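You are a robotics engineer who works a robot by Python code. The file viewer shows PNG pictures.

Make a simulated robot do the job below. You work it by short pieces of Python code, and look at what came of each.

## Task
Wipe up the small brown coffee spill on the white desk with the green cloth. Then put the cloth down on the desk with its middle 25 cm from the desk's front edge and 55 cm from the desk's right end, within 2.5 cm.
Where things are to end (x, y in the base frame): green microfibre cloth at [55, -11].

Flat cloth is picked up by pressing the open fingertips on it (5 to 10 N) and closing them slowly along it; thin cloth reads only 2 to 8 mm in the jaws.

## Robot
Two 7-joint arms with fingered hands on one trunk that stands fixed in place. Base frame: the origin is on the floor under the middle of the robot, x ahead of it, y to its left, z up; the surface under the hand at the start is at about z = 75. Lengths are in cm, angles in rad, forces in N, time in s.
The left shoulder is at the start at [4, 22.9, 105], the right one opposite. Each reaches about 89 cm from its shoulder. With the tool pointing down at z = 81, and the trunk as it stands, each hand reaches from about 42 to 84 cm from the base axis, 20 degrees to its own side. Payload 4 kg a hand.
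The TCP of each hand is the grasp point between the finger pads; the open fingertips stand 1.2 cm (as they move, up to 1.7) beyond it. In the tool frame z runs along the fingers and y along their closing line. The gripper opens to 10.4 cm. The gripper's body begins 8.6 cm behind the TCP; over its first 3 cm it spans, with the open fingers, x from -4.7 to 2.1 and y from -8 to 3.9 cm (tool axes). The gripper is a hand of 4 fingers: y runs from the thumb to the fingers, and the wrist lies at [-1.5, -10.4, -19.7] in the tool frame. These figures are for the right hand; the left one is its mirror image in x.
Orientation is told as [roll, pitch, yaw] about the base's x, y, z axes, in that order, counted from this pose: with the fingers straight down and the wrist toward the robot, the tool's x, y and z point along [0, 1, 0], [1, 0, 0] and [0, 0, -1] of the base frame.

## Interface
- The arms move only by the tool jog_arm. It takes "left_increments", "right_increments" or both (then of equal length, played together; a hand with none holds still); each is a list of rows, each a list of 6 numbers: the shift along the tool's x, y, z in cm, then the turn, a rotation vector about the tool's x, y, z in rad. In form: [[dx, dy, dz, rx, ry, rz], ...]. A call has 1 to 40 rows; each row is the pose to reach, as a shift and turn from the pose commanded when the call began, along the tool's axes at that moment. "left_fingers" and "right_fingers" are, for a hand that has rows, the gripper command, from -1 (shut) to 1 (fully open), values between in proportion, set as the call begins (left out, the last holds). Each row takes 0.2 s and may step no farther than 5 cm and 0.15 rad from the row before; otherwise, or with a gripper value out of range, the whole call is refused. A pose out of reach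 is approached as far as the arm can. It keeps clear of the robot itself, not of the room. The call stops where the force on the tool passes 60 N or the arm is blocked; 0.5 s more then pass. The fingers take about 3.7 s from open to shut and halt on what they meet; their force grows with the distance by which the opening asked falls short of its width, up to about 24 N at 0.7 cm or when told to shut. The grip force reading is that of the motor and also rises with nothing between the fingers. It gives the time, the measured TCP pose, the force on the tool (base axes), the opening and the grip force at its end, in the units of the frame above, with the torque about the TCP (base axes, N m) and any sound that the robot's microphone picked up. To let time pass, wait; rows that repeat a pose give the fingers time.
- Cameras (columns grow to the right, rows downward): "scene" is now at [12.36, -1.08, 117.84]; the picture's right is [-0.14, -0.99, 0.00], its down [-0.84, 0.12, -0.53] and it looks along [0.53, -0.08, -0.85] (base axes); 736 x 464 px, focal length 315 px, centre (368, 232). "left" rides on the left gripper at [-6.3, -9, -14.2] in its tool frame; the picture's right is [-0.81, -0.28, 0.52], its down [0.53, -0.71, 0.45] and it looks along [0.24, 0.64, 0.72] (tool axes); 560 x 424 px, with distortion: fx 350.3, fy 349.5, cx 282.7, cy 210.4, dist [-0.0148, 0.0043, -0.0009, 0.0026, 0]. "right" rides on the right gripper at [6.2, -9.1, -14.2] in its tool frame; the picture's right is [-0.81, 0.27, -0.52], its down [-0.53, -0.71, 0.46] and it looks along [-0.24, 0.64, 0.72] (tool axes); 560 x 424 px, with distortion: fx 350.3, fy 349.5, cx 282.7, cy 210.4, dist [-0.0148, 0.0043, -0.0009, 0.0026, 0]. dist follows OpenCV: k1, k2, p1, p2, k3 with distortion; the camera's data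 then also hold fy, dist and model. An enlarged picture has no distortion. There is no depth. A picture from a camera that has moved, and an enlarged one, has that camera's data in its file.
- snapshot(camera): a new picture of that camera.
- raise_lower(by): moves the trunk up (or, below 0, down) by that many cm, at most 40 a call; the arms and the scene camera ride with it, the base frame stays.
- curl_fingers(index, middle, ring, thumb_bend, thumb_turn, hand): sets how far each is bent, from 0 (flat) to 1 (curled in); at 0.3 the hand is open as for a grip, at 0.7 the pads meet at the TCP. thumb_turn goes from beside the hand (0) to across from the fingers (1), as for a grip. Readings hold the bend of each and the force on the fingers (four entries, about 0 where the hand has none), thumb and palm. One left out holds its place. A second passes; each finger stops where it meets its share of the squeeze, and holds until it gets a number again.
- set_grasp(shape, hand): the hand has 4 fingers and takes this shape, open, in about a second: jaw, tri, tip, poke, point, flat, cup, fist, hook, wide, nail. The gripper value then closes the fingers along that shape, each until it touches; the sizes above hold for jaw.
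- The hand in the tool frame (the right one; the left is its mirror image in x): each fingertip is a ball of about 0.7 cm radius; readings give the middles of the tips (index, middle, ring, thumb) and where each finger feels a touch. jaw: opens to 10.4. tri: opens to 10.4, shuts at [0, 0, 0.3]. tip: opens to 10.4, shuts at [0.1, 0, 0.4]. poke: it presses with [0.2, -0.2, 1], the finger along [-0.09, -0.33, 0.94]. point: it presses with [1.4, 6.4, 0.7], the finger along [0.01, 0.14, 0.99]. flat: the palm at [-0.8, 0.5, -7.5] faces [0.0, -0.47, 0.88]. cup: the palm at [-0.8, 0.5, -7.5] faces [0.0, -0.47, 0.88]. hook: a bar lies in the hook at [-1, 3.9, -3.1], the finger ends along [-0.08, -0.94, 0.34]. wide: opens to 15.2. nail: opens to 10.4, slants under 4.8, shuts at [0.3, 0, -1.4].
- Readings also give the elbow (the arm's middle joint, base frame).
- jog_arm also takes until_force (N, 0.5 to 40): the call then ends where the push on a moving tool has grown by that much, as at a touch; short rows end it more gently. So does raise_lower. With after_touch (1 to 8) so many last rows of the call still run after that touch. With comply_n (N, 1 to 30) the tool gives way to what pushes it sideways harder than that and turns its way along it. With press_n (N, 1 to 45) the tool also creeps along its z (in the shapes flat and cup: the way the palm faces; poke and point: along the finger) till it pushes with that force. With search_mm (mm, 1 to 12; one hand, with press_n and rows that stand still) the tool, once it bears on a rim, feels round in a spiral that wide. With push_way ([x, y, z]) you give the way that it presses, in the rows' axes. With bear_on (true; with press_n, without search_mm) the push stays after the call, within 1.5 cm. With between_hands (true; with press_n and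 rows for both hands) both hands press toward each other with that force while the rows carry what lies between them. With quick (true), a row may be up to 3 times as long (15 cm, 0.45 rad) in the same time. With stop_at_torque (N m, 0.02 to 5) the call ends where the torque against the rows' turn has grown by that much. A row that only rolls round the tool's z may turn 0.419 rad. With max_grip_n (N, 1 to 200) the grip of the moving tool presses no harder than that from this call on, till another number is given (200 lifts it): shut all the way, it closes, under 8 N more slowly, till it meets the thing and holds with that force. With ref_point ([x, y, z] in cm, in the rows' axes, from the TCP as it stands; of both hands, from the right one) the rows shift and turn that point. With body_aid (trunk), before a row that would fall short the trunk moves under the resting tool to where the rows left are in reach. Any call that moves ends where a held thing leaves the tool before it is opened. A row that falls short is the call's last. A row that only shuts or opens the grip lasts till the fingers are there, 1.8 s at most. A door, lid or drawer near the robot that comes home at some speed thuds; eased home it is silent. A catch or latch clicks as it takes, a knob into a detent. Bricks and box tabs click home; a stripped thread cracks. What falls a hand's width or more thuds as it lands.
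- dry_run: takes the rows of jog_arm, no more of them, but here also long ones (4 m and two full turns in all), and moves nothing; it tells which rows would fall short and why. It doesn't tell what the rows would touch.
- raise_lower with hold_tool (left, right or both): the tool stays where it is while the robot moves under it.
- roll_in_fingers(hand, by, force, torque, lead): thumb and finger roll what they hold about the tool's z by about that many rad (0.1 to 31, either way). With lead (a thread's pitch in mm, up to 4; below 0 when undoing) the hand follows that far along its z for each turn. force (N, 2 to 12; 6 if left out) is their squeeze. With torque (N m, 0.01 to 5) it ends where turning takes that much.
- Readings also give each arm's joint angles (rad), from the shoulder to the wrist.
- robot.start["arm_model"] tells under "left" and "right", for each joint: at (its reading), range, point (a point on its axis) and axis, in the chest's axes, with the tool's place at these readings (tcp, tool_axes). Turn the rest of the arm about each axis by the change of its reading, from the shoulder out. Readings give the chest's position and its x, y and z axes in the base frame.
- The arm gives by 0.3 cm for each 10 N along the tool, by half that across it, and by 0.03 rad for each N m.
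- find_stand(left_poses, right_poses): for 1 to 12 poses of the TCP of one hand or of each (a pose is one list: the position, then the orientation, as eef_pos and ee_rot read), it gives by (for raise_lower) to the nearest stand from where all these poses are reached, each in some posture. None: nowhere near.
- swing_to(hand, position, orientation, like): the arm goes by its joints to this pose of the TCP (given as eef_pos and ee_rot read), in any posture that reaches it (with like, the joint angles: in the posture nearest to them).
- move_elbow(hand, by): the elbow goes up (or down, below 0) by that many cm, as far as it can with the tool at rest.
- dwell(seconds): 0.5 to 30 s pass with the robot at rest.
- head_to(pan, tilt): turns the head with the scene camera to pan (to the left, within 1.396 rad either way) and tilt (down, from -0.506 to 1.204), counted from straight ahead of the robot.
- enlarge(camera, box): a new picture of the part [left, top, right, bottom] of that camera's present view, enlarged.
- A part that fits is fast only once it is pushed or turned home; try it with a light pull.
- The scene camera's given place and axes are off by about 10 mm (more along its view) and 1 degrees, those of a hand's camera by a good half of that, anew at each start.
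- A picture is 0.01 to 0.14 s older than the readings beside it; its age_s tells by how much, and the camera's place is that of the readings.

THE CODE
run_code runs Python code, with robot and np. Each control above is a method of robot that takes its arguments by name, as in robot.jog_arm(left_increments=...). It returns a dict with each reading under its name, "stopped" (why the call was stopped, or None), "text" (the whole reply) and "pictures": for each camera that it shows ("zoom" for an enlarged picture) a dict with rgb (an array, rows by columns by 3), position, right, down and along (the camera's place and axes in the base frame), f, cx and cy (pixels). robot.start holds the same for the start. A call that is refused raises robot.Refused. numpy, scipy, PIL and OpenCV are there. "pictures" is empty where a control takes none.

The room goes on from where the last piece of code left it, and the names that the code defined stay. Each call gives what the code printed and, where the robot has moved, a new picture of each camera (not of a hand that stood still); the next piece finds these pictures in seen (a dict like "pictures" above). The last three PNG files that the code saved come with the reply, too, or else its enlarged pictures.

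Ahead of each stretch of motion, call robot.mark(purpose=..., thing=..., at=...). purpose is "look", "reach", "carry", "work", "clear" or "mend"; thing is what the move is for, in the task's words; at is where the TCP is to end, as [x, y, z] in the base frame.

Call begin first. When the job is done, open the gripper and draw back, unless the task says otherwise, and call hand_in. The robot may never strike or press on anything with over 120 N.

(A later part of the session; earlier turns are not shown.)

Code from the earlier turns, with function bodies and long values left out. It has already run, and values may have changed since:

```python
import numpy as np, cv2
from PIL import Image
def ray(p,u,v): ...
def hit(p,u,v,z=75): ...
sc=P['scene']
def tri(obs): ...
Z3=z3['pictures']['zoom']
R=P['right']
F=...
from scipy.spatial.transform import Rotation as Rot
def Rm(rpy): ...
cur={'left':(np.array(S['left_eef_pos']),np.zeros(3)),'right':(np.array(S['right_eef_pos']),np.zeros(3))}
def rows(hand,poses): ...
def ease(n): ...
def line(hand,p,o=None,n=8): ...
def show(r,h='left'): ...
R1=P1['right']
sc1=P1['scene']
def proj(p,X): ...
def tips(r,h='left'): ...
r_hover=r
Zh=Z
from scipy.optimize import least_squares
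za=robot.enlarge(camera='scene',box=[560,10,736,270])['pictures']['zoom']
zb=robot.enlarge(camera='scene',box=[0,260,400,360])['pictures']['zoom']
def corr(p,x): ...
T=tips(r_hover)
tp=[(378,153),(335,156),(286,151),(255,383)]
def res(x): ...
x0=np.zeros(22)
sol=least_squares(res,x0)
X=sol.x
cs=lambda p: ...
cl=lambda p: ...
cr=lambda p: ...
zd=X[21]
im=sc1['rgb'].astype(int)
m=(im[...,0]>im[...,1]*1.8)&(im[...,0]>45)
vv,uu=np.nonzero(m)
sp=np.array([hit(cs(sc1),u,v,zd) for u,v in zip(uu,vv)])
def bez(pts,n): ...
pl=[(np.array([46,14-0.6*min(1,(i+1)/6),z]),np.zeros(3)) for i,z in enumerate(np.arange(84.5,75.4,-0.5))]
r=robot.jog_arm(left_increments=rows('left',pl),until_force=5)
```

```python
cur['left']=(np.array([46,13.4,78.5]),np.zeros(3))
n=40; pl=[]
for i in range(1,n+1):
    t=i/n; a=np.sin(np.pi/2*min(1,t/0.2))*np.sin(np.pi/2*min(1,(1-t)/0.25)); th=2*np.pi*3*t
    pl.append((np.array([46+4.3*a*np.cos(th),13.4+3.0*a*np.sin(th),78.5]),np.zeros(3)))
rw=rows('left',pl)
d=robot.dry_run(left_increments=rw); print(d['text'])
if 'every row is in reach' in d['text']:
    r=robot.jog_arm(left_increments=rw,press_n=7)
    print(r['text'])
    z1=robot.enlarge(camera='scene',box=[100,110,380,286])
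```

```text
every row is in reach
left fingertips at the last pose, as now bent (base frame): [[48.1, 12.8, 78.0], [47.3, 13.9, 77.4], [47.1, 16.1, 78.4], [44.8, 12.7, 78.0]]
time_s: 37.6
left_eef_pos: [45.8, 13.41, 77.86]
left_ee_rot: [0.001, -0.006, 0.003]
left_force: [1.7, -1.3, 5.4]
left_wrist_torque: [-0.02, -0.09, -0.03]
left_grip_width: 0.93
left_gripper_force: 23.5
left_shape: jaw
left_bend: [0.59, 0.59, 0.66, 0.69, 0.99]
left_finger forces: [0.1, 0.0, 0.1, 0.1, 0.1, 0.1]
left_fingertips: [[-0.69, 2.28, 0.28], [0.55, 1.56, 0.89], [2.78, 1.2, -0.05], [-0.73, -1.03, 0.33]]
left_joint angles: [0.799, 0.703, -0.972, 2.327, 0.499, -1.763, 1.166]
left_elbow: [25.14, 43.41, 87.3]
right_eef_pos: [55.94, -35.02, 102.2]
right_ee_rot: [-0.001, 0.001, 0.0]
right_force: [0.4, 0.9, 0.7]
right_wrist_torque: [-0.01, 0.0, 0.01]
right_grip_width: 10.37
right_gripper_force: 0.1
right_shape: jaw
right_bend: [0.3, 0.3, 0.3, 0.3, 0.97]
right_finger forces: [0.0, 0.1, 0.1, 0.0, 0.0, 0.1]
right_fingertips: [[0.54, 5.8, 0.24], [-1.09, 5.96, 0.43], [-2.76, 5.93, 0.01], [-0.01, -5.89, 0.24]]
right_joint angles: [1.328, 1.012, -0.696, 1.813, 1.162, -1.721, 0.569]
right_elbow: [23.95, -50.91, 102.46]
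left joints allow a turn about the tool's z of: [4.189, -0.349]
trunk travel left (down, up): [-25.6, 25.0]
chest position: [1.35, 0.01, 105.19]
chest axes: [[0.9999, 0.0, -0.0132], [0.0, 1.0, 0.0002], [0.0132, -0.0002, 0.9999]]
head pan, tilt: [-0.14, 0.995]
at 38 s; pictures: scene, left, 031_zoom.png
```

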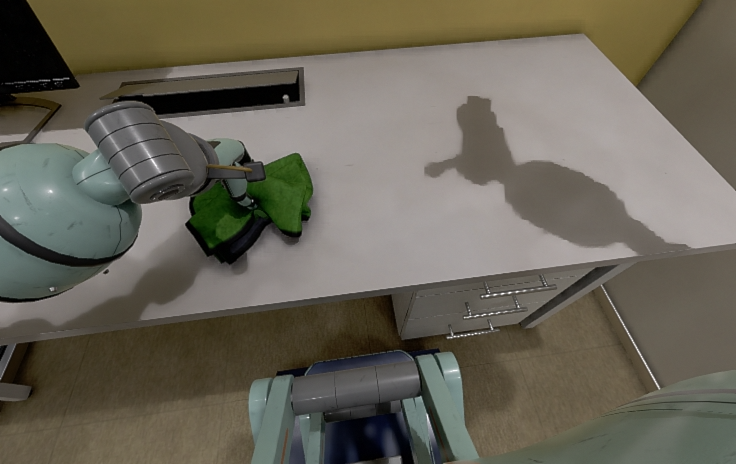

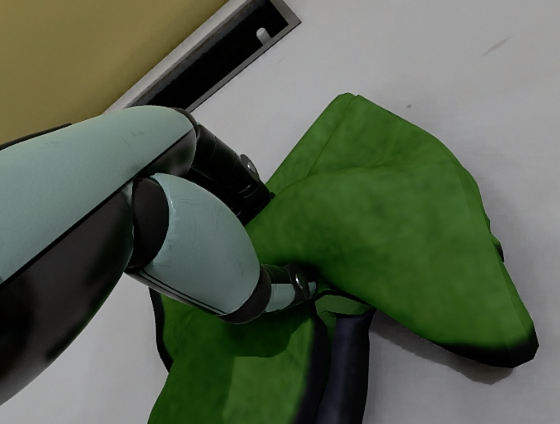

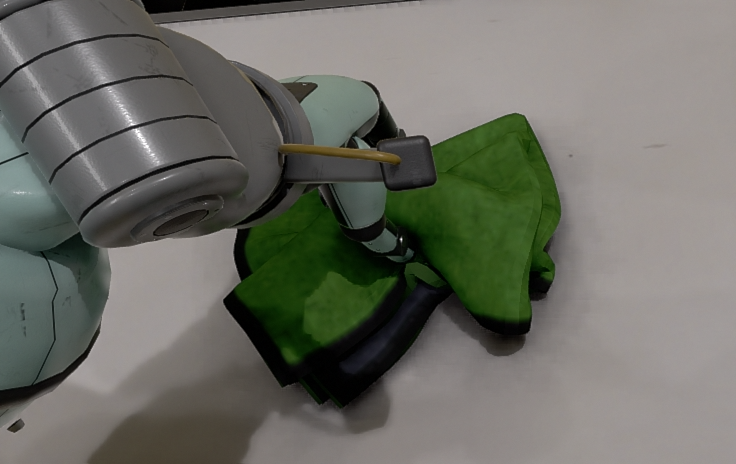

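```python
Z=z1['pictures']['zoom']
out=[(522,114,79),(555,165,78),(561,215,77),(552,285,76),(530,333,77),(490,331,77),(443,305,77),(345,407,76),(285,385,77),(224,300,79),(236,240,77),(320,192,78),(430,152,78)]
pts=np.array([hit(cs(Z),*a) for a in out]); print(pts.round(1))
M=cv2.moments(pts[:,:2].astype(np.float32)); c=np.array([M['m10'],M['m01']])/M['m00']; print('centroid',c,'offset',c-np.array(r['left_eef_pos'][:2]))
cur['left']=(np.array([46,13.4,77.8]),np.zeros(3))
pl=bez([cur['left'][0],[46,13.4,89],[53,-7,89],[54.5,-11,85.5]],13)
rw=rows('left',pl)
d=robot.dry_run(left_increments=rw); print(d['text'])
if 'every row is in reach' in d['text']:
    robot.mark(purpose='carry',thing='green cloth',at=[54.5,-11,78])
    r=robot.jog_arm(left_increments=rw); cur['left']=pl[-1]; show(r)
    z1=robot.enlarge(camera='scene',box=[160,150,360,276])
    z2=robot.enlarge(camera='scene',box=[290,70,510,209])
```

```text
[[53.4  5.5 79. ]
 [49.8  3.7 78. ]
 [46.6  3.6 77. ]
 [42.2  4.5 76. ]
 [38.5  5.7 77. ]
 [38.9  7.9 77. ]
 [41.  10.5 77. ]
 [35.8 15.8 76. ]
 [37.  18.7 77. ]
 [41.6 21.7 79. ]
 [47.4 22.9 77. ]
 [49.6 17.9 78. ]
 [52.  11.4 78. ]]
centroid [44.93094107 12.66985283] offset [-0.86905893 -0.74014717]
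every row is in reach
left fingertips at the last pose, as now bent (base frame): [[56.6, -11.7, 84.9], [55.9, -10.5, 84.3], [55.6, -8.3, 85.3], [53.3, -11.7, 84.9]]
stopped None t 41.4
  eef_pos [54.38, -10.95, 85.1]
  ee_rot [0.004, 0.0, 0.004]
  force [0.9, -0.4, -1.5]
  wrist_torque [0.03, -0.05, -0.05]
  grip_width 0.91
  gripper_force 23.5
  finger forces [0.0, 0.0, 0.1, 0.0, 0.0, 0.0]
  fingertips [[-0.73, 2.2, 0.29], [0.48, 1.47, 0.93], [2.86, 1.31, -0.11], [-0.73, -1.03, 0.33]]
  joint angles [1.398, 0.04, -1.367, 1.602, 0.735, -1.709, 1.412]
at 42 s; pictures: scene, left, 035_zoom.png, 036_zoom.png
```

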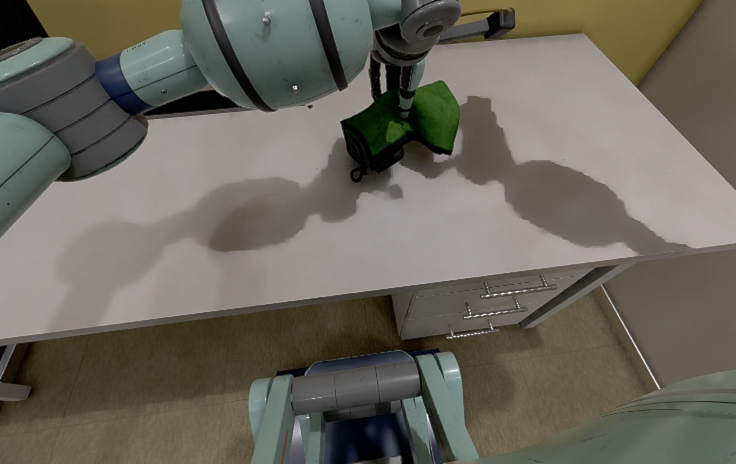

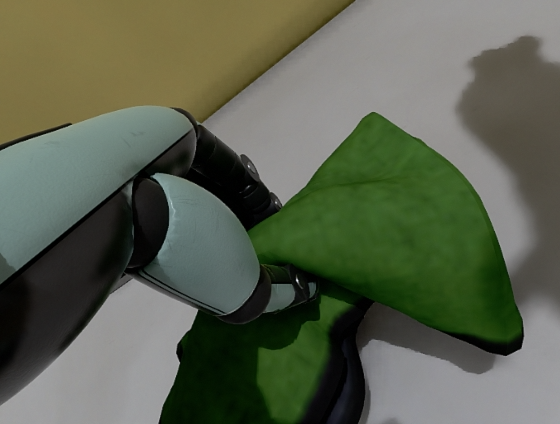

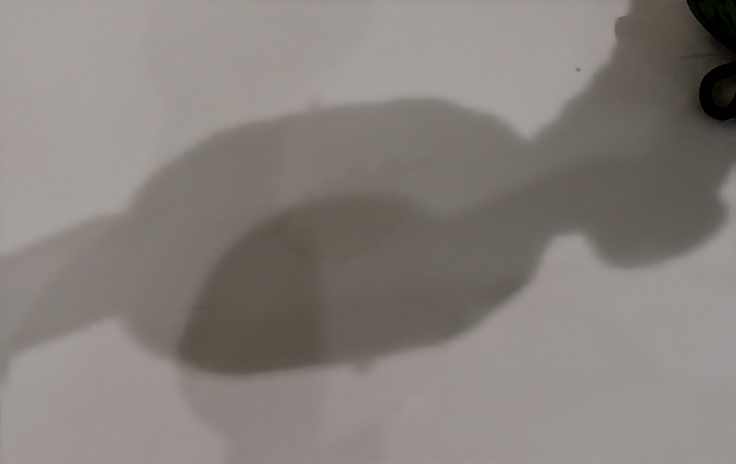

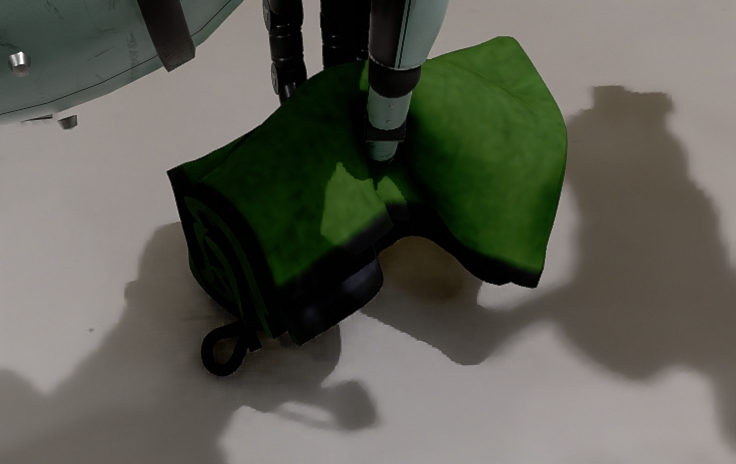

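```python
def stain(box=[196,170,316,246],n=4,name='s'):
    Zs=[robot.enlarge(camera='scene',box=box)['pictures']['zoom'] for _ in range(n)]
    im=np.mean([z['rgb'].astype(float) for z in Zs],0)
    b=cv2.GaussianBlur(im,(0,0),1.5)
    lo,hi=np.percentile(b,[1,99]); Image.fromarray(np.clip((b-lo)/(hi-lo)*255,0,255).astype(np.uint8)).save(name+'1.png')
    q=np.log(b[...,0]/b[...,2]); lo,hi=np.percentile(q,[0.5,99.5]); print(lo,hi)
    Image.fromarray(np.clip((q-lo)/(hi-lo)*255,0,255).astype(np.uint8)).save(name+'2.png')
    return Zs[0],b
Zs,b1=stain()
```

```text
0.043601653328169815 0.22455570597841396
at 42 s; pictures: s1.png, s2.png
```

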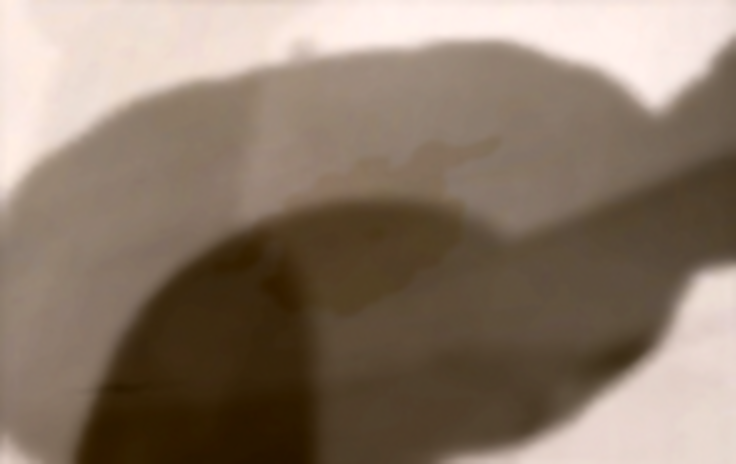

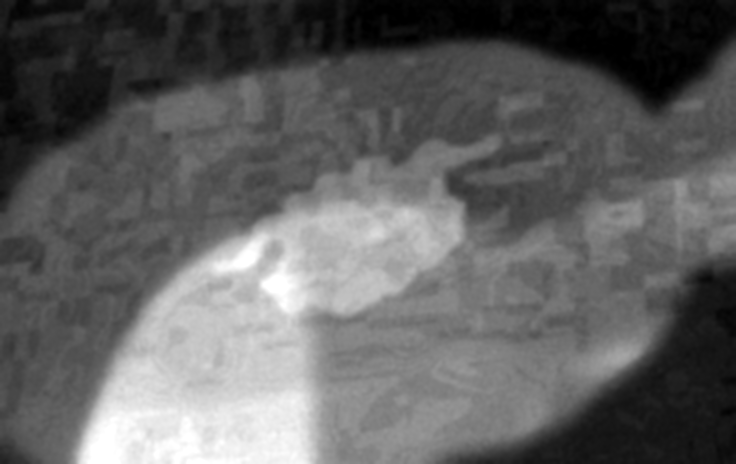

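```python
print([hit(cs(Zs),*a,zd).round(1) for a in [(215,268),(290,312),(345,315),(465,235),(497,143),(430,142),(325,178),(365,235)]])
robot.mark(purpose='work',thing='coffee spill',at=[46.3,13.2,77.8])
pl=bez([cur['left'][0],[53,-7,87],[46.3,13.2,89],[46.3,13.2,81]],12)
r=robot.jog_arm(left_increments=rows('left',pl)); cur['left']=pl[-1]
pl=[(np.array([46.3,13.2,z]),np.zeros(3)) for z in np.arange(80.5,75.9,-0.5)]
r=robot.jog_arm(left_increments=rows('left',pl),until_force=5)
show(r)
z1=robot.enlarge(camera='scene',box=[100,110,380,286])
```

```text
[array([45.6, 17.2, 74.9]), array([43.9, 15.1, 74.9]), array([43.7, 13.7, 74.9]), array([45.8, 10.7, 74.9]), array([48.8,  9.9, 74.9]), array([49.1, 11.7, 74.9]), array([48.3, 14.5, 74.9]), array([46.2, 13.3, 74.9])]
stopped stopped in row 7 (left hand): the force on the tool changed by as much as was asked; the commanded pose now lies on the row's line, as far along as the tool got t 47.5
  eef_pos [46.01, 13.32, 78.31]
  ee_rot [0.002, 0.001, 0.002]
  force [0.0, 0.6, 2.8]
  wrist_torque [0.03, -0.02, -0.02]
  grip_width 0.92
  gripper_force 24.0
  finger forces [0.0, 0.1, 0.0, 0.0, 0.0, 0.0]
  fingertips [[-0.73, 2.2, 0.29], [0.48, 1.47, 0.93], [2.71, 1.33, -0.1], [-0.73, -1.03, 0.33]]
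  joint angles [1.152, 0.799, -1.346, 2.318, 0.646, -1.618, 1.407]
at 48 s; pictures: scene, left, 044_zoom.png
```

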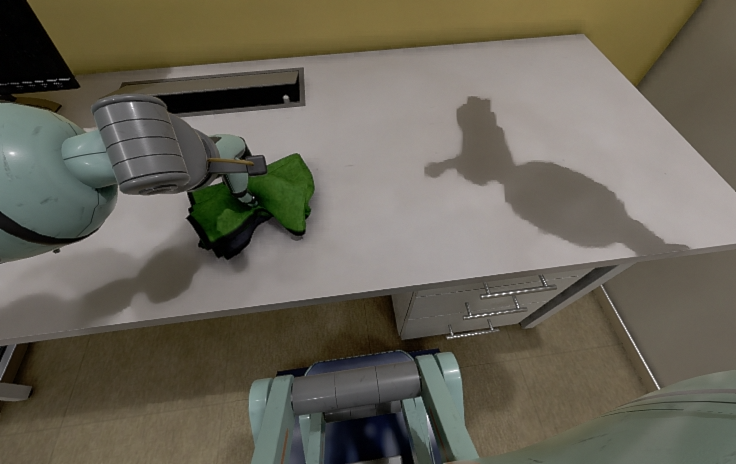

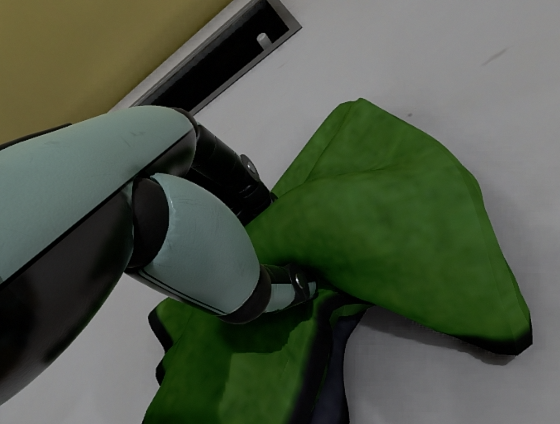

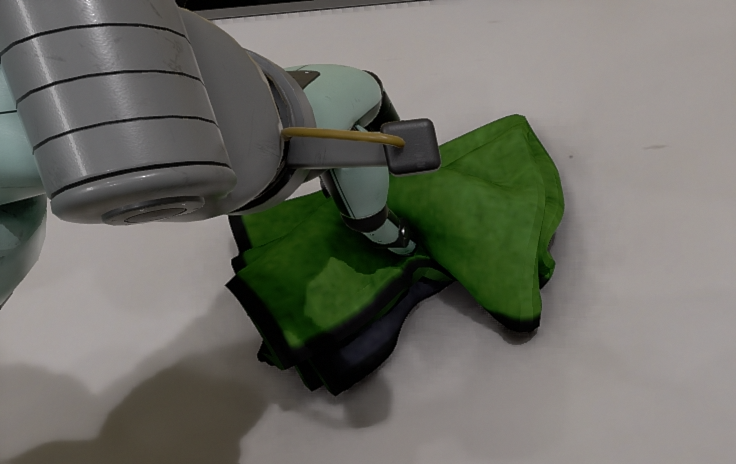

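```python
cur['left']=(np.array([46.3,13.2,78.35]),np.zeros(3))
n=40; pl=[]
for i in range(1,n+1):
    t=i/n
    x=np.interp(t,[0,0.08,1],[46.3,43.0,49.0])
    y=13.2+6.0*np.sin(2*np.pi*3.75*t)*min(1,0.4+t/0.1)
    pl.append((np.array([x,y,78.35]),np.zeros(3)))
rw=rows('left',pl)
d=robot.dry_run(left_increments=rw); print(d['text'])
if 'every row is in reach' in d['text']:
    robot.mark(purpose='work',thing='coffee spill',at=[49,7.2,77.8])
    r=robot.jog_arm(left_increments=rw,press_n=9)
    show(r)
    z1=robot.enlarge(camera='scene',box=[130,110,410,286])
```

```text
every row is in reach
left fingertips at the last pose, as now bent (base frame): [[51.0, 6.6, 78.0], [50.3, 7.8, 77.4], [50.1, 10.0, 78.4], [47.8, 6.6, 78.0]]
stopped None t 56.0
  eef_pos [48.84, 7.3, 77.78]
  ee_rot [0.004, -0.005, 0.005]
  force [-0.2, 3.3, 9.8]
  wrist_torque [0.0, -0.03, 0.0]
  grip_width 0.92
  gripper_force 24.0
  finger forces [0.0, 0.1, 0.0, 0.1, 0.1, 0.1]
  fingertips [[-0.73, 2.2, 0.29], [0.52, 1.65, 1.04], [2.84, 1.29, -0.13], [-0.73, -1.03, 0.33]]
  joint angles [1.023, 0.557, -1.206, 2.155, 0.534, -1.738, 1.307]
at 56 s; pictures: scene, left, 048_zoom.png
```

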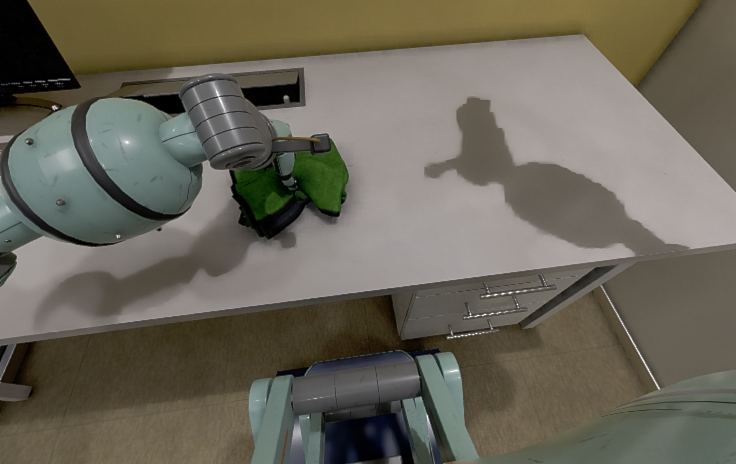

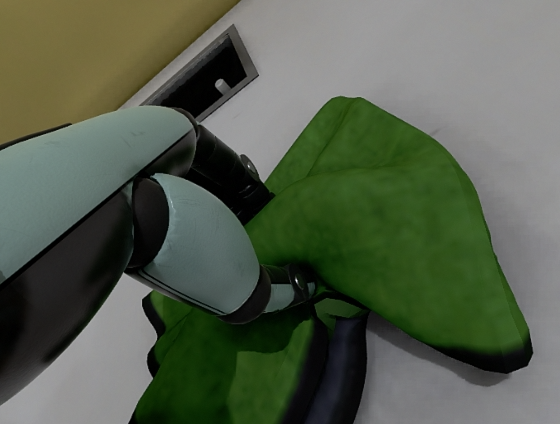

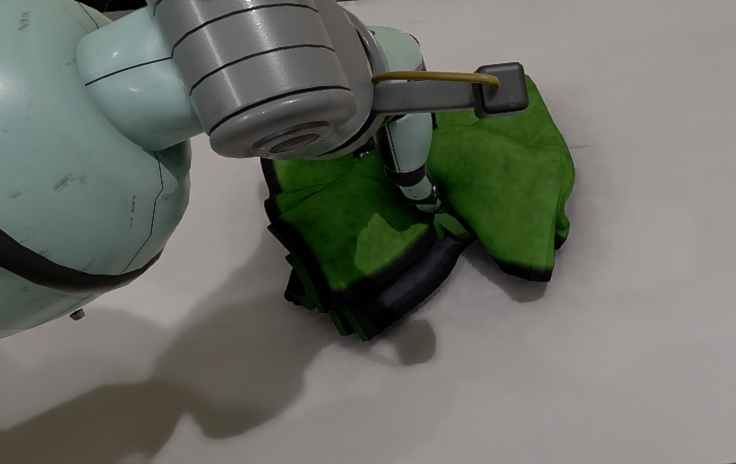

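```python
cur['left']=(np.array([49,7.2,77.7]),np.zeros(3))
pl=bez([cur['left'][0],[49,7.2,87],[53,-3,87.5],[54.8,-8.5,85]],10)
robot.mark(purpose='carry',thing='green cloth',at=[55.3,-10.7,78])
r=robot.jog_arm(left_increments=rows('left',pl)); cur['left']=pl[-1]; show(r)
Zs,b2=stain(box=[176,158,336,259])
Image.fromarray(Zs['rgb']).save('s0.png')
```

```text
stopped None t 58.5
  eef_pos [54.62, -8.5, 84.65]
  ee_rot [0.005, 0.001, 0.003]
  force [-0.1, -0.7, -0.2]
  wrist_torque [0.01, -0.03, -0.06]
  grip_width 0.91
  gripper_force 23.9
  finger forces [0.0, 0.1, 0.0, 0.1, 0.0, 0.0]
  fingertips [[-0.73, 2.2, 0.29], [0.52, 1.65, 1.04], [2.84, 1.29, -0.13], [-0.73, -1.03, 0.33]]
  joint angles [1.34, 0.101, -1.318, 1.663, 0.689, -1.73, 1.37]
0.04305590874146285 0.2304924398589791
at 59 s; pictures: scene, left, s1.png, s2.png, s0.png
```

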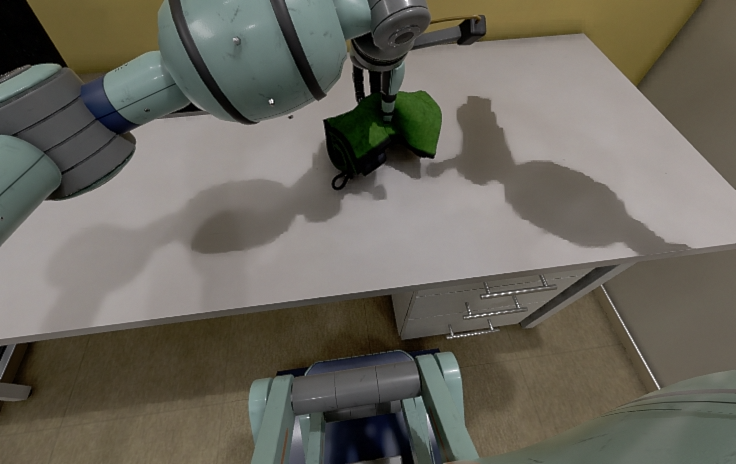

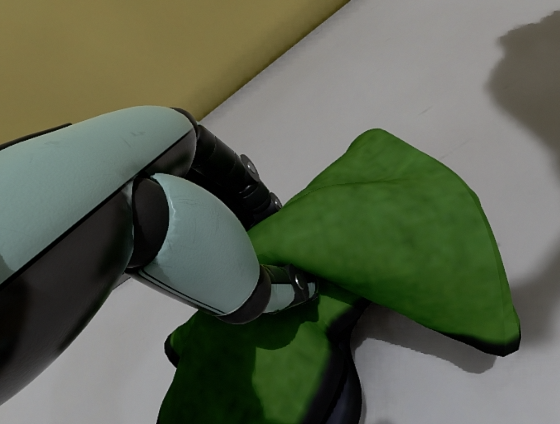

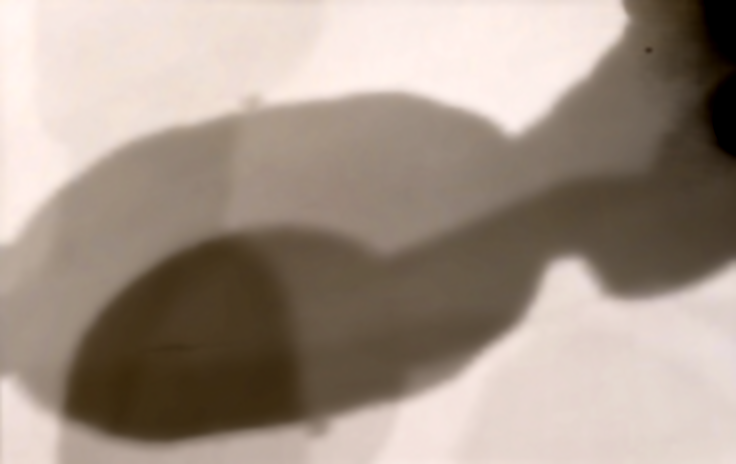

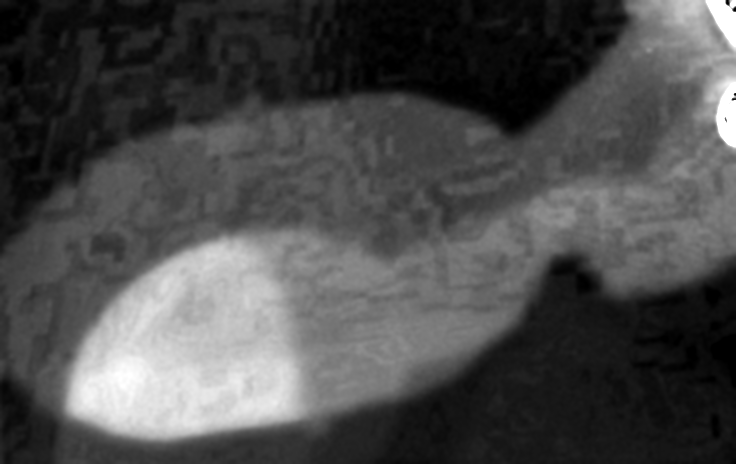

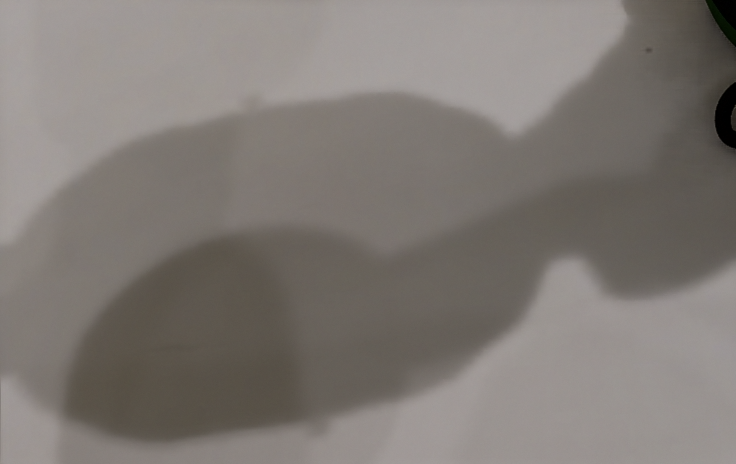

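```python
zs=np.arange(84.5,76.4,-0.5)
pl=[(np.array([np.interp(z,[79.5,85],[55.4,54.8]),np.interp(z,[79.5,85],[-10.8,-8.5]),z]),np.zeros(3)) for z in zs]
r=robot.jog_arm(left_increments=rows('left',pl),until_force=4); show(r)
z1=robot.enlarge(camera='scene',box=[290,90,510,229])
```

```text
stopped stopped in row 14 (left hand): the force on the tool changed by as much as was asked; the commanded pose now lies on the row's line, as far along as the tool got t 62.9
  eef_pos [55.21, -10.64, 78.86]
  ee_rot [0.003, 0.0, 0.003]
  force [0.9, 0.1, 3.0]
  wrist_torque [-0.02, -0.02, -0.02]
  grip_width 0.92
  gripper_force 23.8
  finger forces [0.1, 0.0, 0.0, 0.0, 0.0, 0.0]
  fingertips [[-0.73, 2.2, 0.29], [0.52, 1.65, 1.04], [2.84, 1.29, -0.13], [-0.73, -1.03, 0.33]]
  joint angles [1.257, 0.042, -1.379, 1.557, 0.593, -1.639, 1.381]
at 63 s; pictures: scene, left, 057_zoom.png
```

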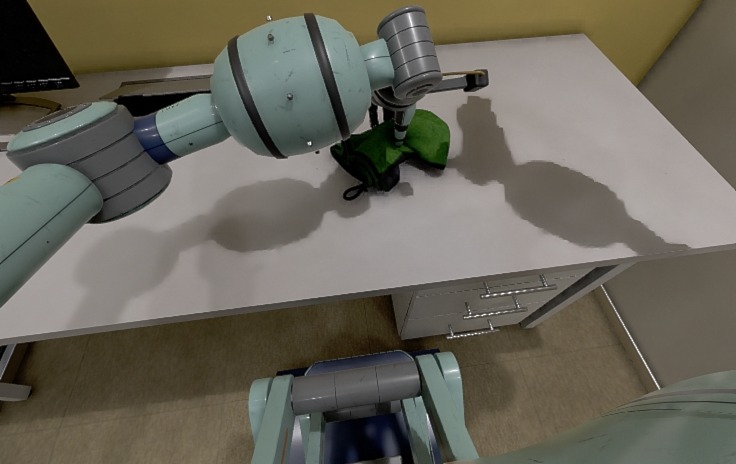

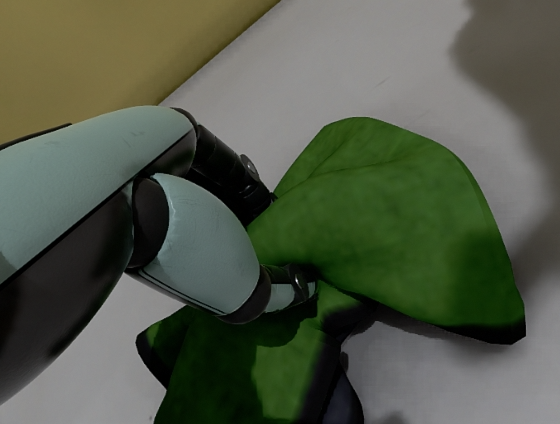

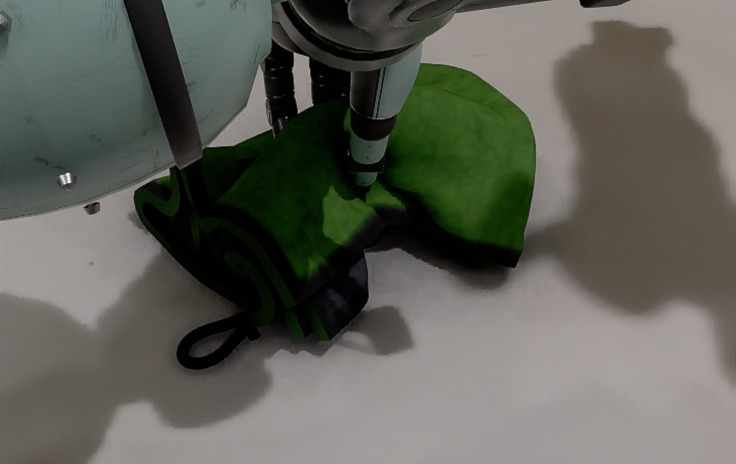

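```python
Z=z1['pictures']['zoom']; Lc=seen['left']
print(tri([(cs(Z),517,266),(cl(Lc),525,337)]), tri([(cs(Z),135,195),(cl(Lc),137,340)]), tri([(cs(Z),445,65),(cl(Lc),345,119)]))
out=[(430,64,78),(480,75,79),(530,120,80),(535,190,79),(517,266,77),(450,265,77),(385,235,77),(366,300,76),(328,341,75.5),(245,310,75.5),(170,255,75.5),(135,195,77),(200,150,77),(290,125,77),(350,98,78)]
pts=np.array([hit(cs(Z),*a) for a in out]); print(pts.round(1))
M=cv2.moments(pts[:,:2].astype(np.float32)); c=np.array([M['m10'],M['m01']])/M['m00']; print('centroid',c,'bbox',(pts.min(0)+pts.max(0))/2)
```

```text
(array([ 48.68, -18.45,  76.51]), array([0.01, 0.01])) (array([56.55,  0.46, 77.47]), array([0.78, 0.78])) (array([ 62.63, -17.67,  78.17]), array([0.09, 0.09]))
[[ 62.9 -16.9  78. ]
 [ 60.3 -19.   79. ]
 [ 55.3 -20.2  80. ]
 [ 51.3 -19.6  79. ]
 [ 48.2 -18.2  77. ]
 [ 48.8 -14.9  77. ]
 [ 51.3 -12.1  77. ]
 [ 48.  -10.6  76. ]
 [ 46.   -8.4  75.5]
 [ 48.6  -4.6  75.5]
 [ 52.9  -1.2  75.5]
 [ 55.9   0.3  77. ]
 [ 58.9  -3.4  77. ]
 [ 60.2  -8.6  77. ]
 [ 60.7 -12.   78. ]]
centroid [ 54.60567673 -10.89330423] bbox [54.473384   -9.93338968 77.75      ]
at 63 s; pictures: none, as the robot has not moved
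```

```python
cur['left']=(np.array([55.4,-10.8,78.9]),np.zeros(3))
robot.mark(purpose='clear',thing='green cloth',at=[55.4,-10.8,93])
pl=[(np.array([55.4,-10.8,78.9+0.06*i]),np.zeros(3)) for i in range(1,12)]
pl+=[(np.array([55.4,-10.8,79.56+(93-79.56)*s]),np.zeros(3)) for s in ease(10)]
r=robot.jog_arm(left_increments=rows('left',pl),left_fingers=1); cur['left']=pl[-1]; show(r)
z1=robot.enlarge(camera='scene',box=[290,85,510,224])
z2=robot.enlarge(camera='scene',box=[150,140,370,279])
```

```text
stopped None t 68.7
  eef_pos [55.26, -10.73, 92.83]
  ee_rot [0.003, 0.001, 0.005]
  force [1.2, 0.1, -0.3]
  wrist_torque [0.03, -0.02, -0.01]
  grip_width 9.69
  gripper_force 0.0
  finger forces [0.1, 0.1, 0.0, 0.0, 0.0, 0.0]
  fingertips [[-0.64, 5.73, 0.3], [1.12, 5.88, 0.4], [2.7, 5.92, -0.05], [0.07, -5.92, 0.09]]
  joint angles [1.511, 0.016, -1.262, 1.548, 0.827, -1.782, 1.337]
at 69 s; pictures: scene, left, 060_zoom.png, 061_zoom.png
```

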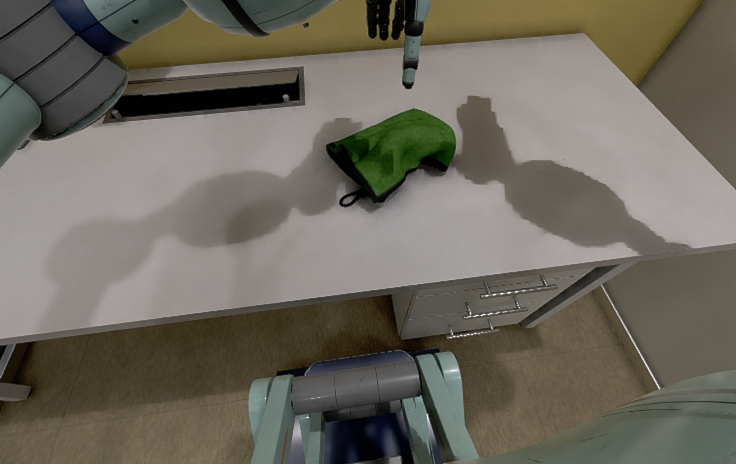

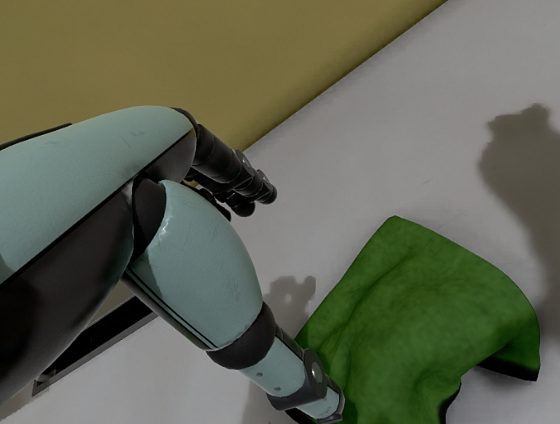

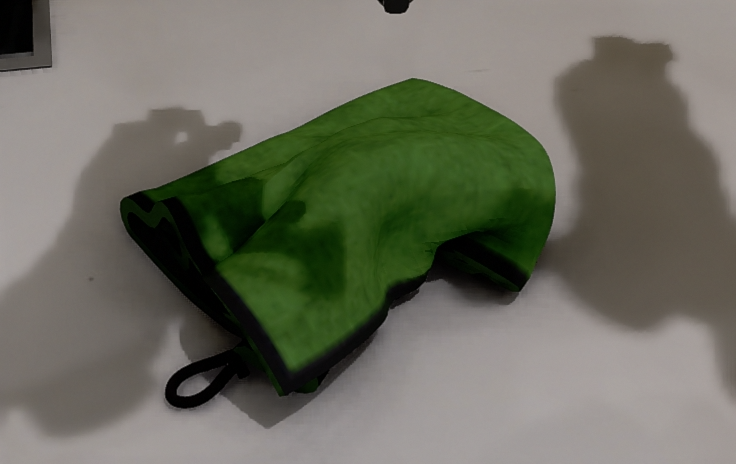

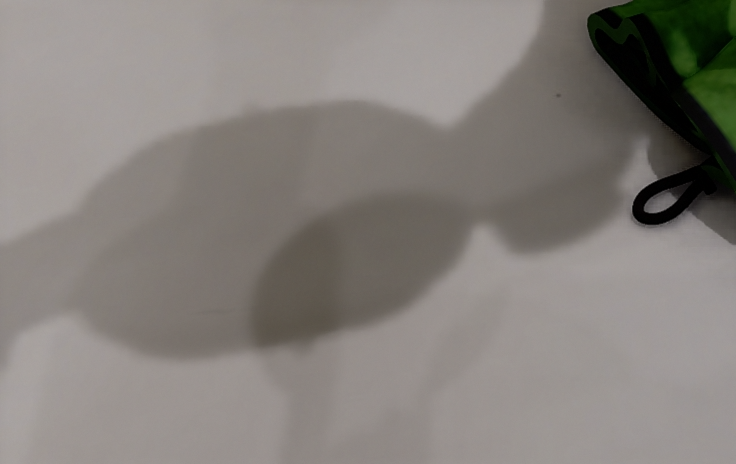

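```python
Z=z1['pictures']['zoom']; Lc=seen['left']
print(tri([(cs(Z),520,291),(cl(Lc),538,380)]), tri([(cs(Z),413,79),(cl(Lc),393,216)]))
Zn=robot.enlarge(camera='scene',box=[290,85,510,224])['pictures']['zoom']
for ZZ in (Z,Zn):
    im=ZZ['rgb'].astype(int); m=(((im[...,1]>im[...,0]*1.15)&(im[...,1]>im[...,2]*1.3))|(im.max(2)<30)).astype(np.uint8); m[:70]=0; m[:,:100]=0
    m=cv2.morphologyEx(cv2.morphologyEx(m,cv2.MORPH_CLOSE,np.ones((5,5))),cv2.MORPH_OPEN,np.ones((21,21)))
    cn=max(cv2.findContours(m,cv2.RETR_EXTERNAL,cv2.CHAIN_APPROX_SIMPLE)[0],key=cv2.contourArea)[:,0]
    for z in (76,77,78):
        pts=np.array([hit(cs(ZZ),u,v,z) for u,v in cn]); M=cv2.moments(pts[:,:2].astype(np.float32))
        print(z,(np.array([M['m10'],M['m01']])/M['m00']).round(2),((pts.min(0)+pts.max(0))/2).round(2))
Zs,b3=stain(box=[150,150,350,276])
Image.fromarray(Zn['rgb']).save('c.png')
```

```text
(array([ 48.51, -18.72,  75.95]), array([0.06, 0.06])) (array([ 64.99, -16.66,  76.46]), array([0.11, 0.11]))
76 [ 55.17 -11.29] [ 54.64 -10.9   76.  ]
77 [ 54.14 -11.03] [ 53.62 -10.66  77.  ]
78 [ 53.1  -10.78] [ 52.6  -10.41  78.  ]
76 [ 55.13 -11.3 ] [ 54.57 -10.91  76.  ]
77 [ 54.09 -11.05] [ 53.55 -10.67  77.  ]
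78 [ 53.06 -10.79] [ 52.53 -10.42  78.  ]
0.03597305997967884 0.5543854615530084
at 72 s; pictures: s1.png, s2.png, c.png
```

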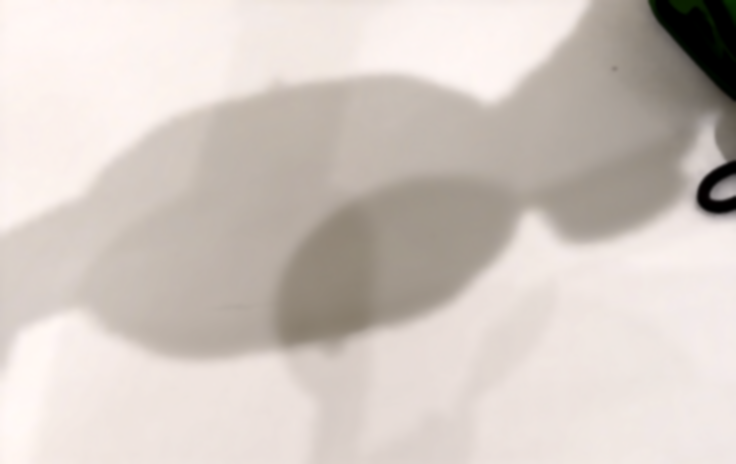

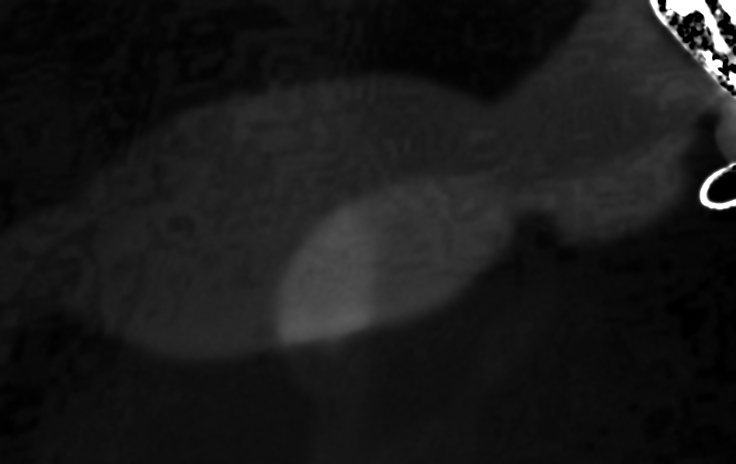

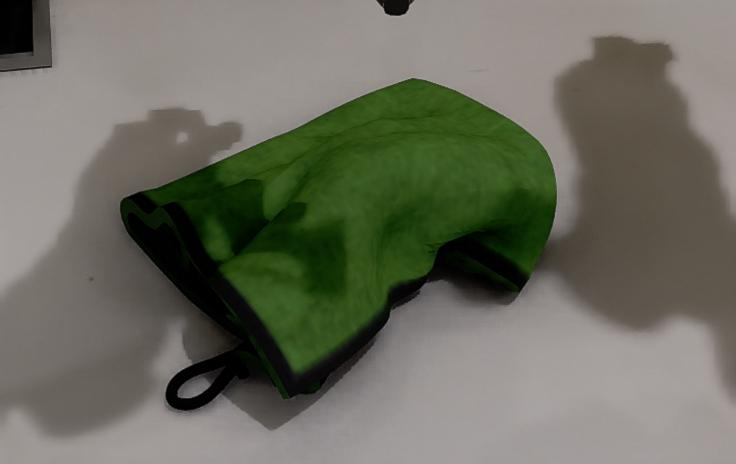

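```python
import time; time.sleep(3.5)
Zn2=robot.enlarge(camera='scene',box=[290,85,510,224])['pictures']['zoom']
print(np.mean(np.abs(Zn2['rgb'].astype(int)-Zn['rgb']).max(2)>25))
```

```text
0.0
at 74 s; pictures: 068_zoom.png
```

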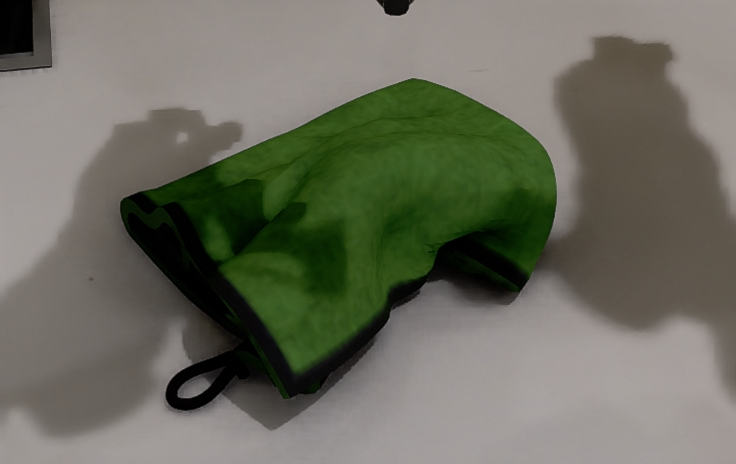

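Request:
hand_in()

```text
Handed in.
```

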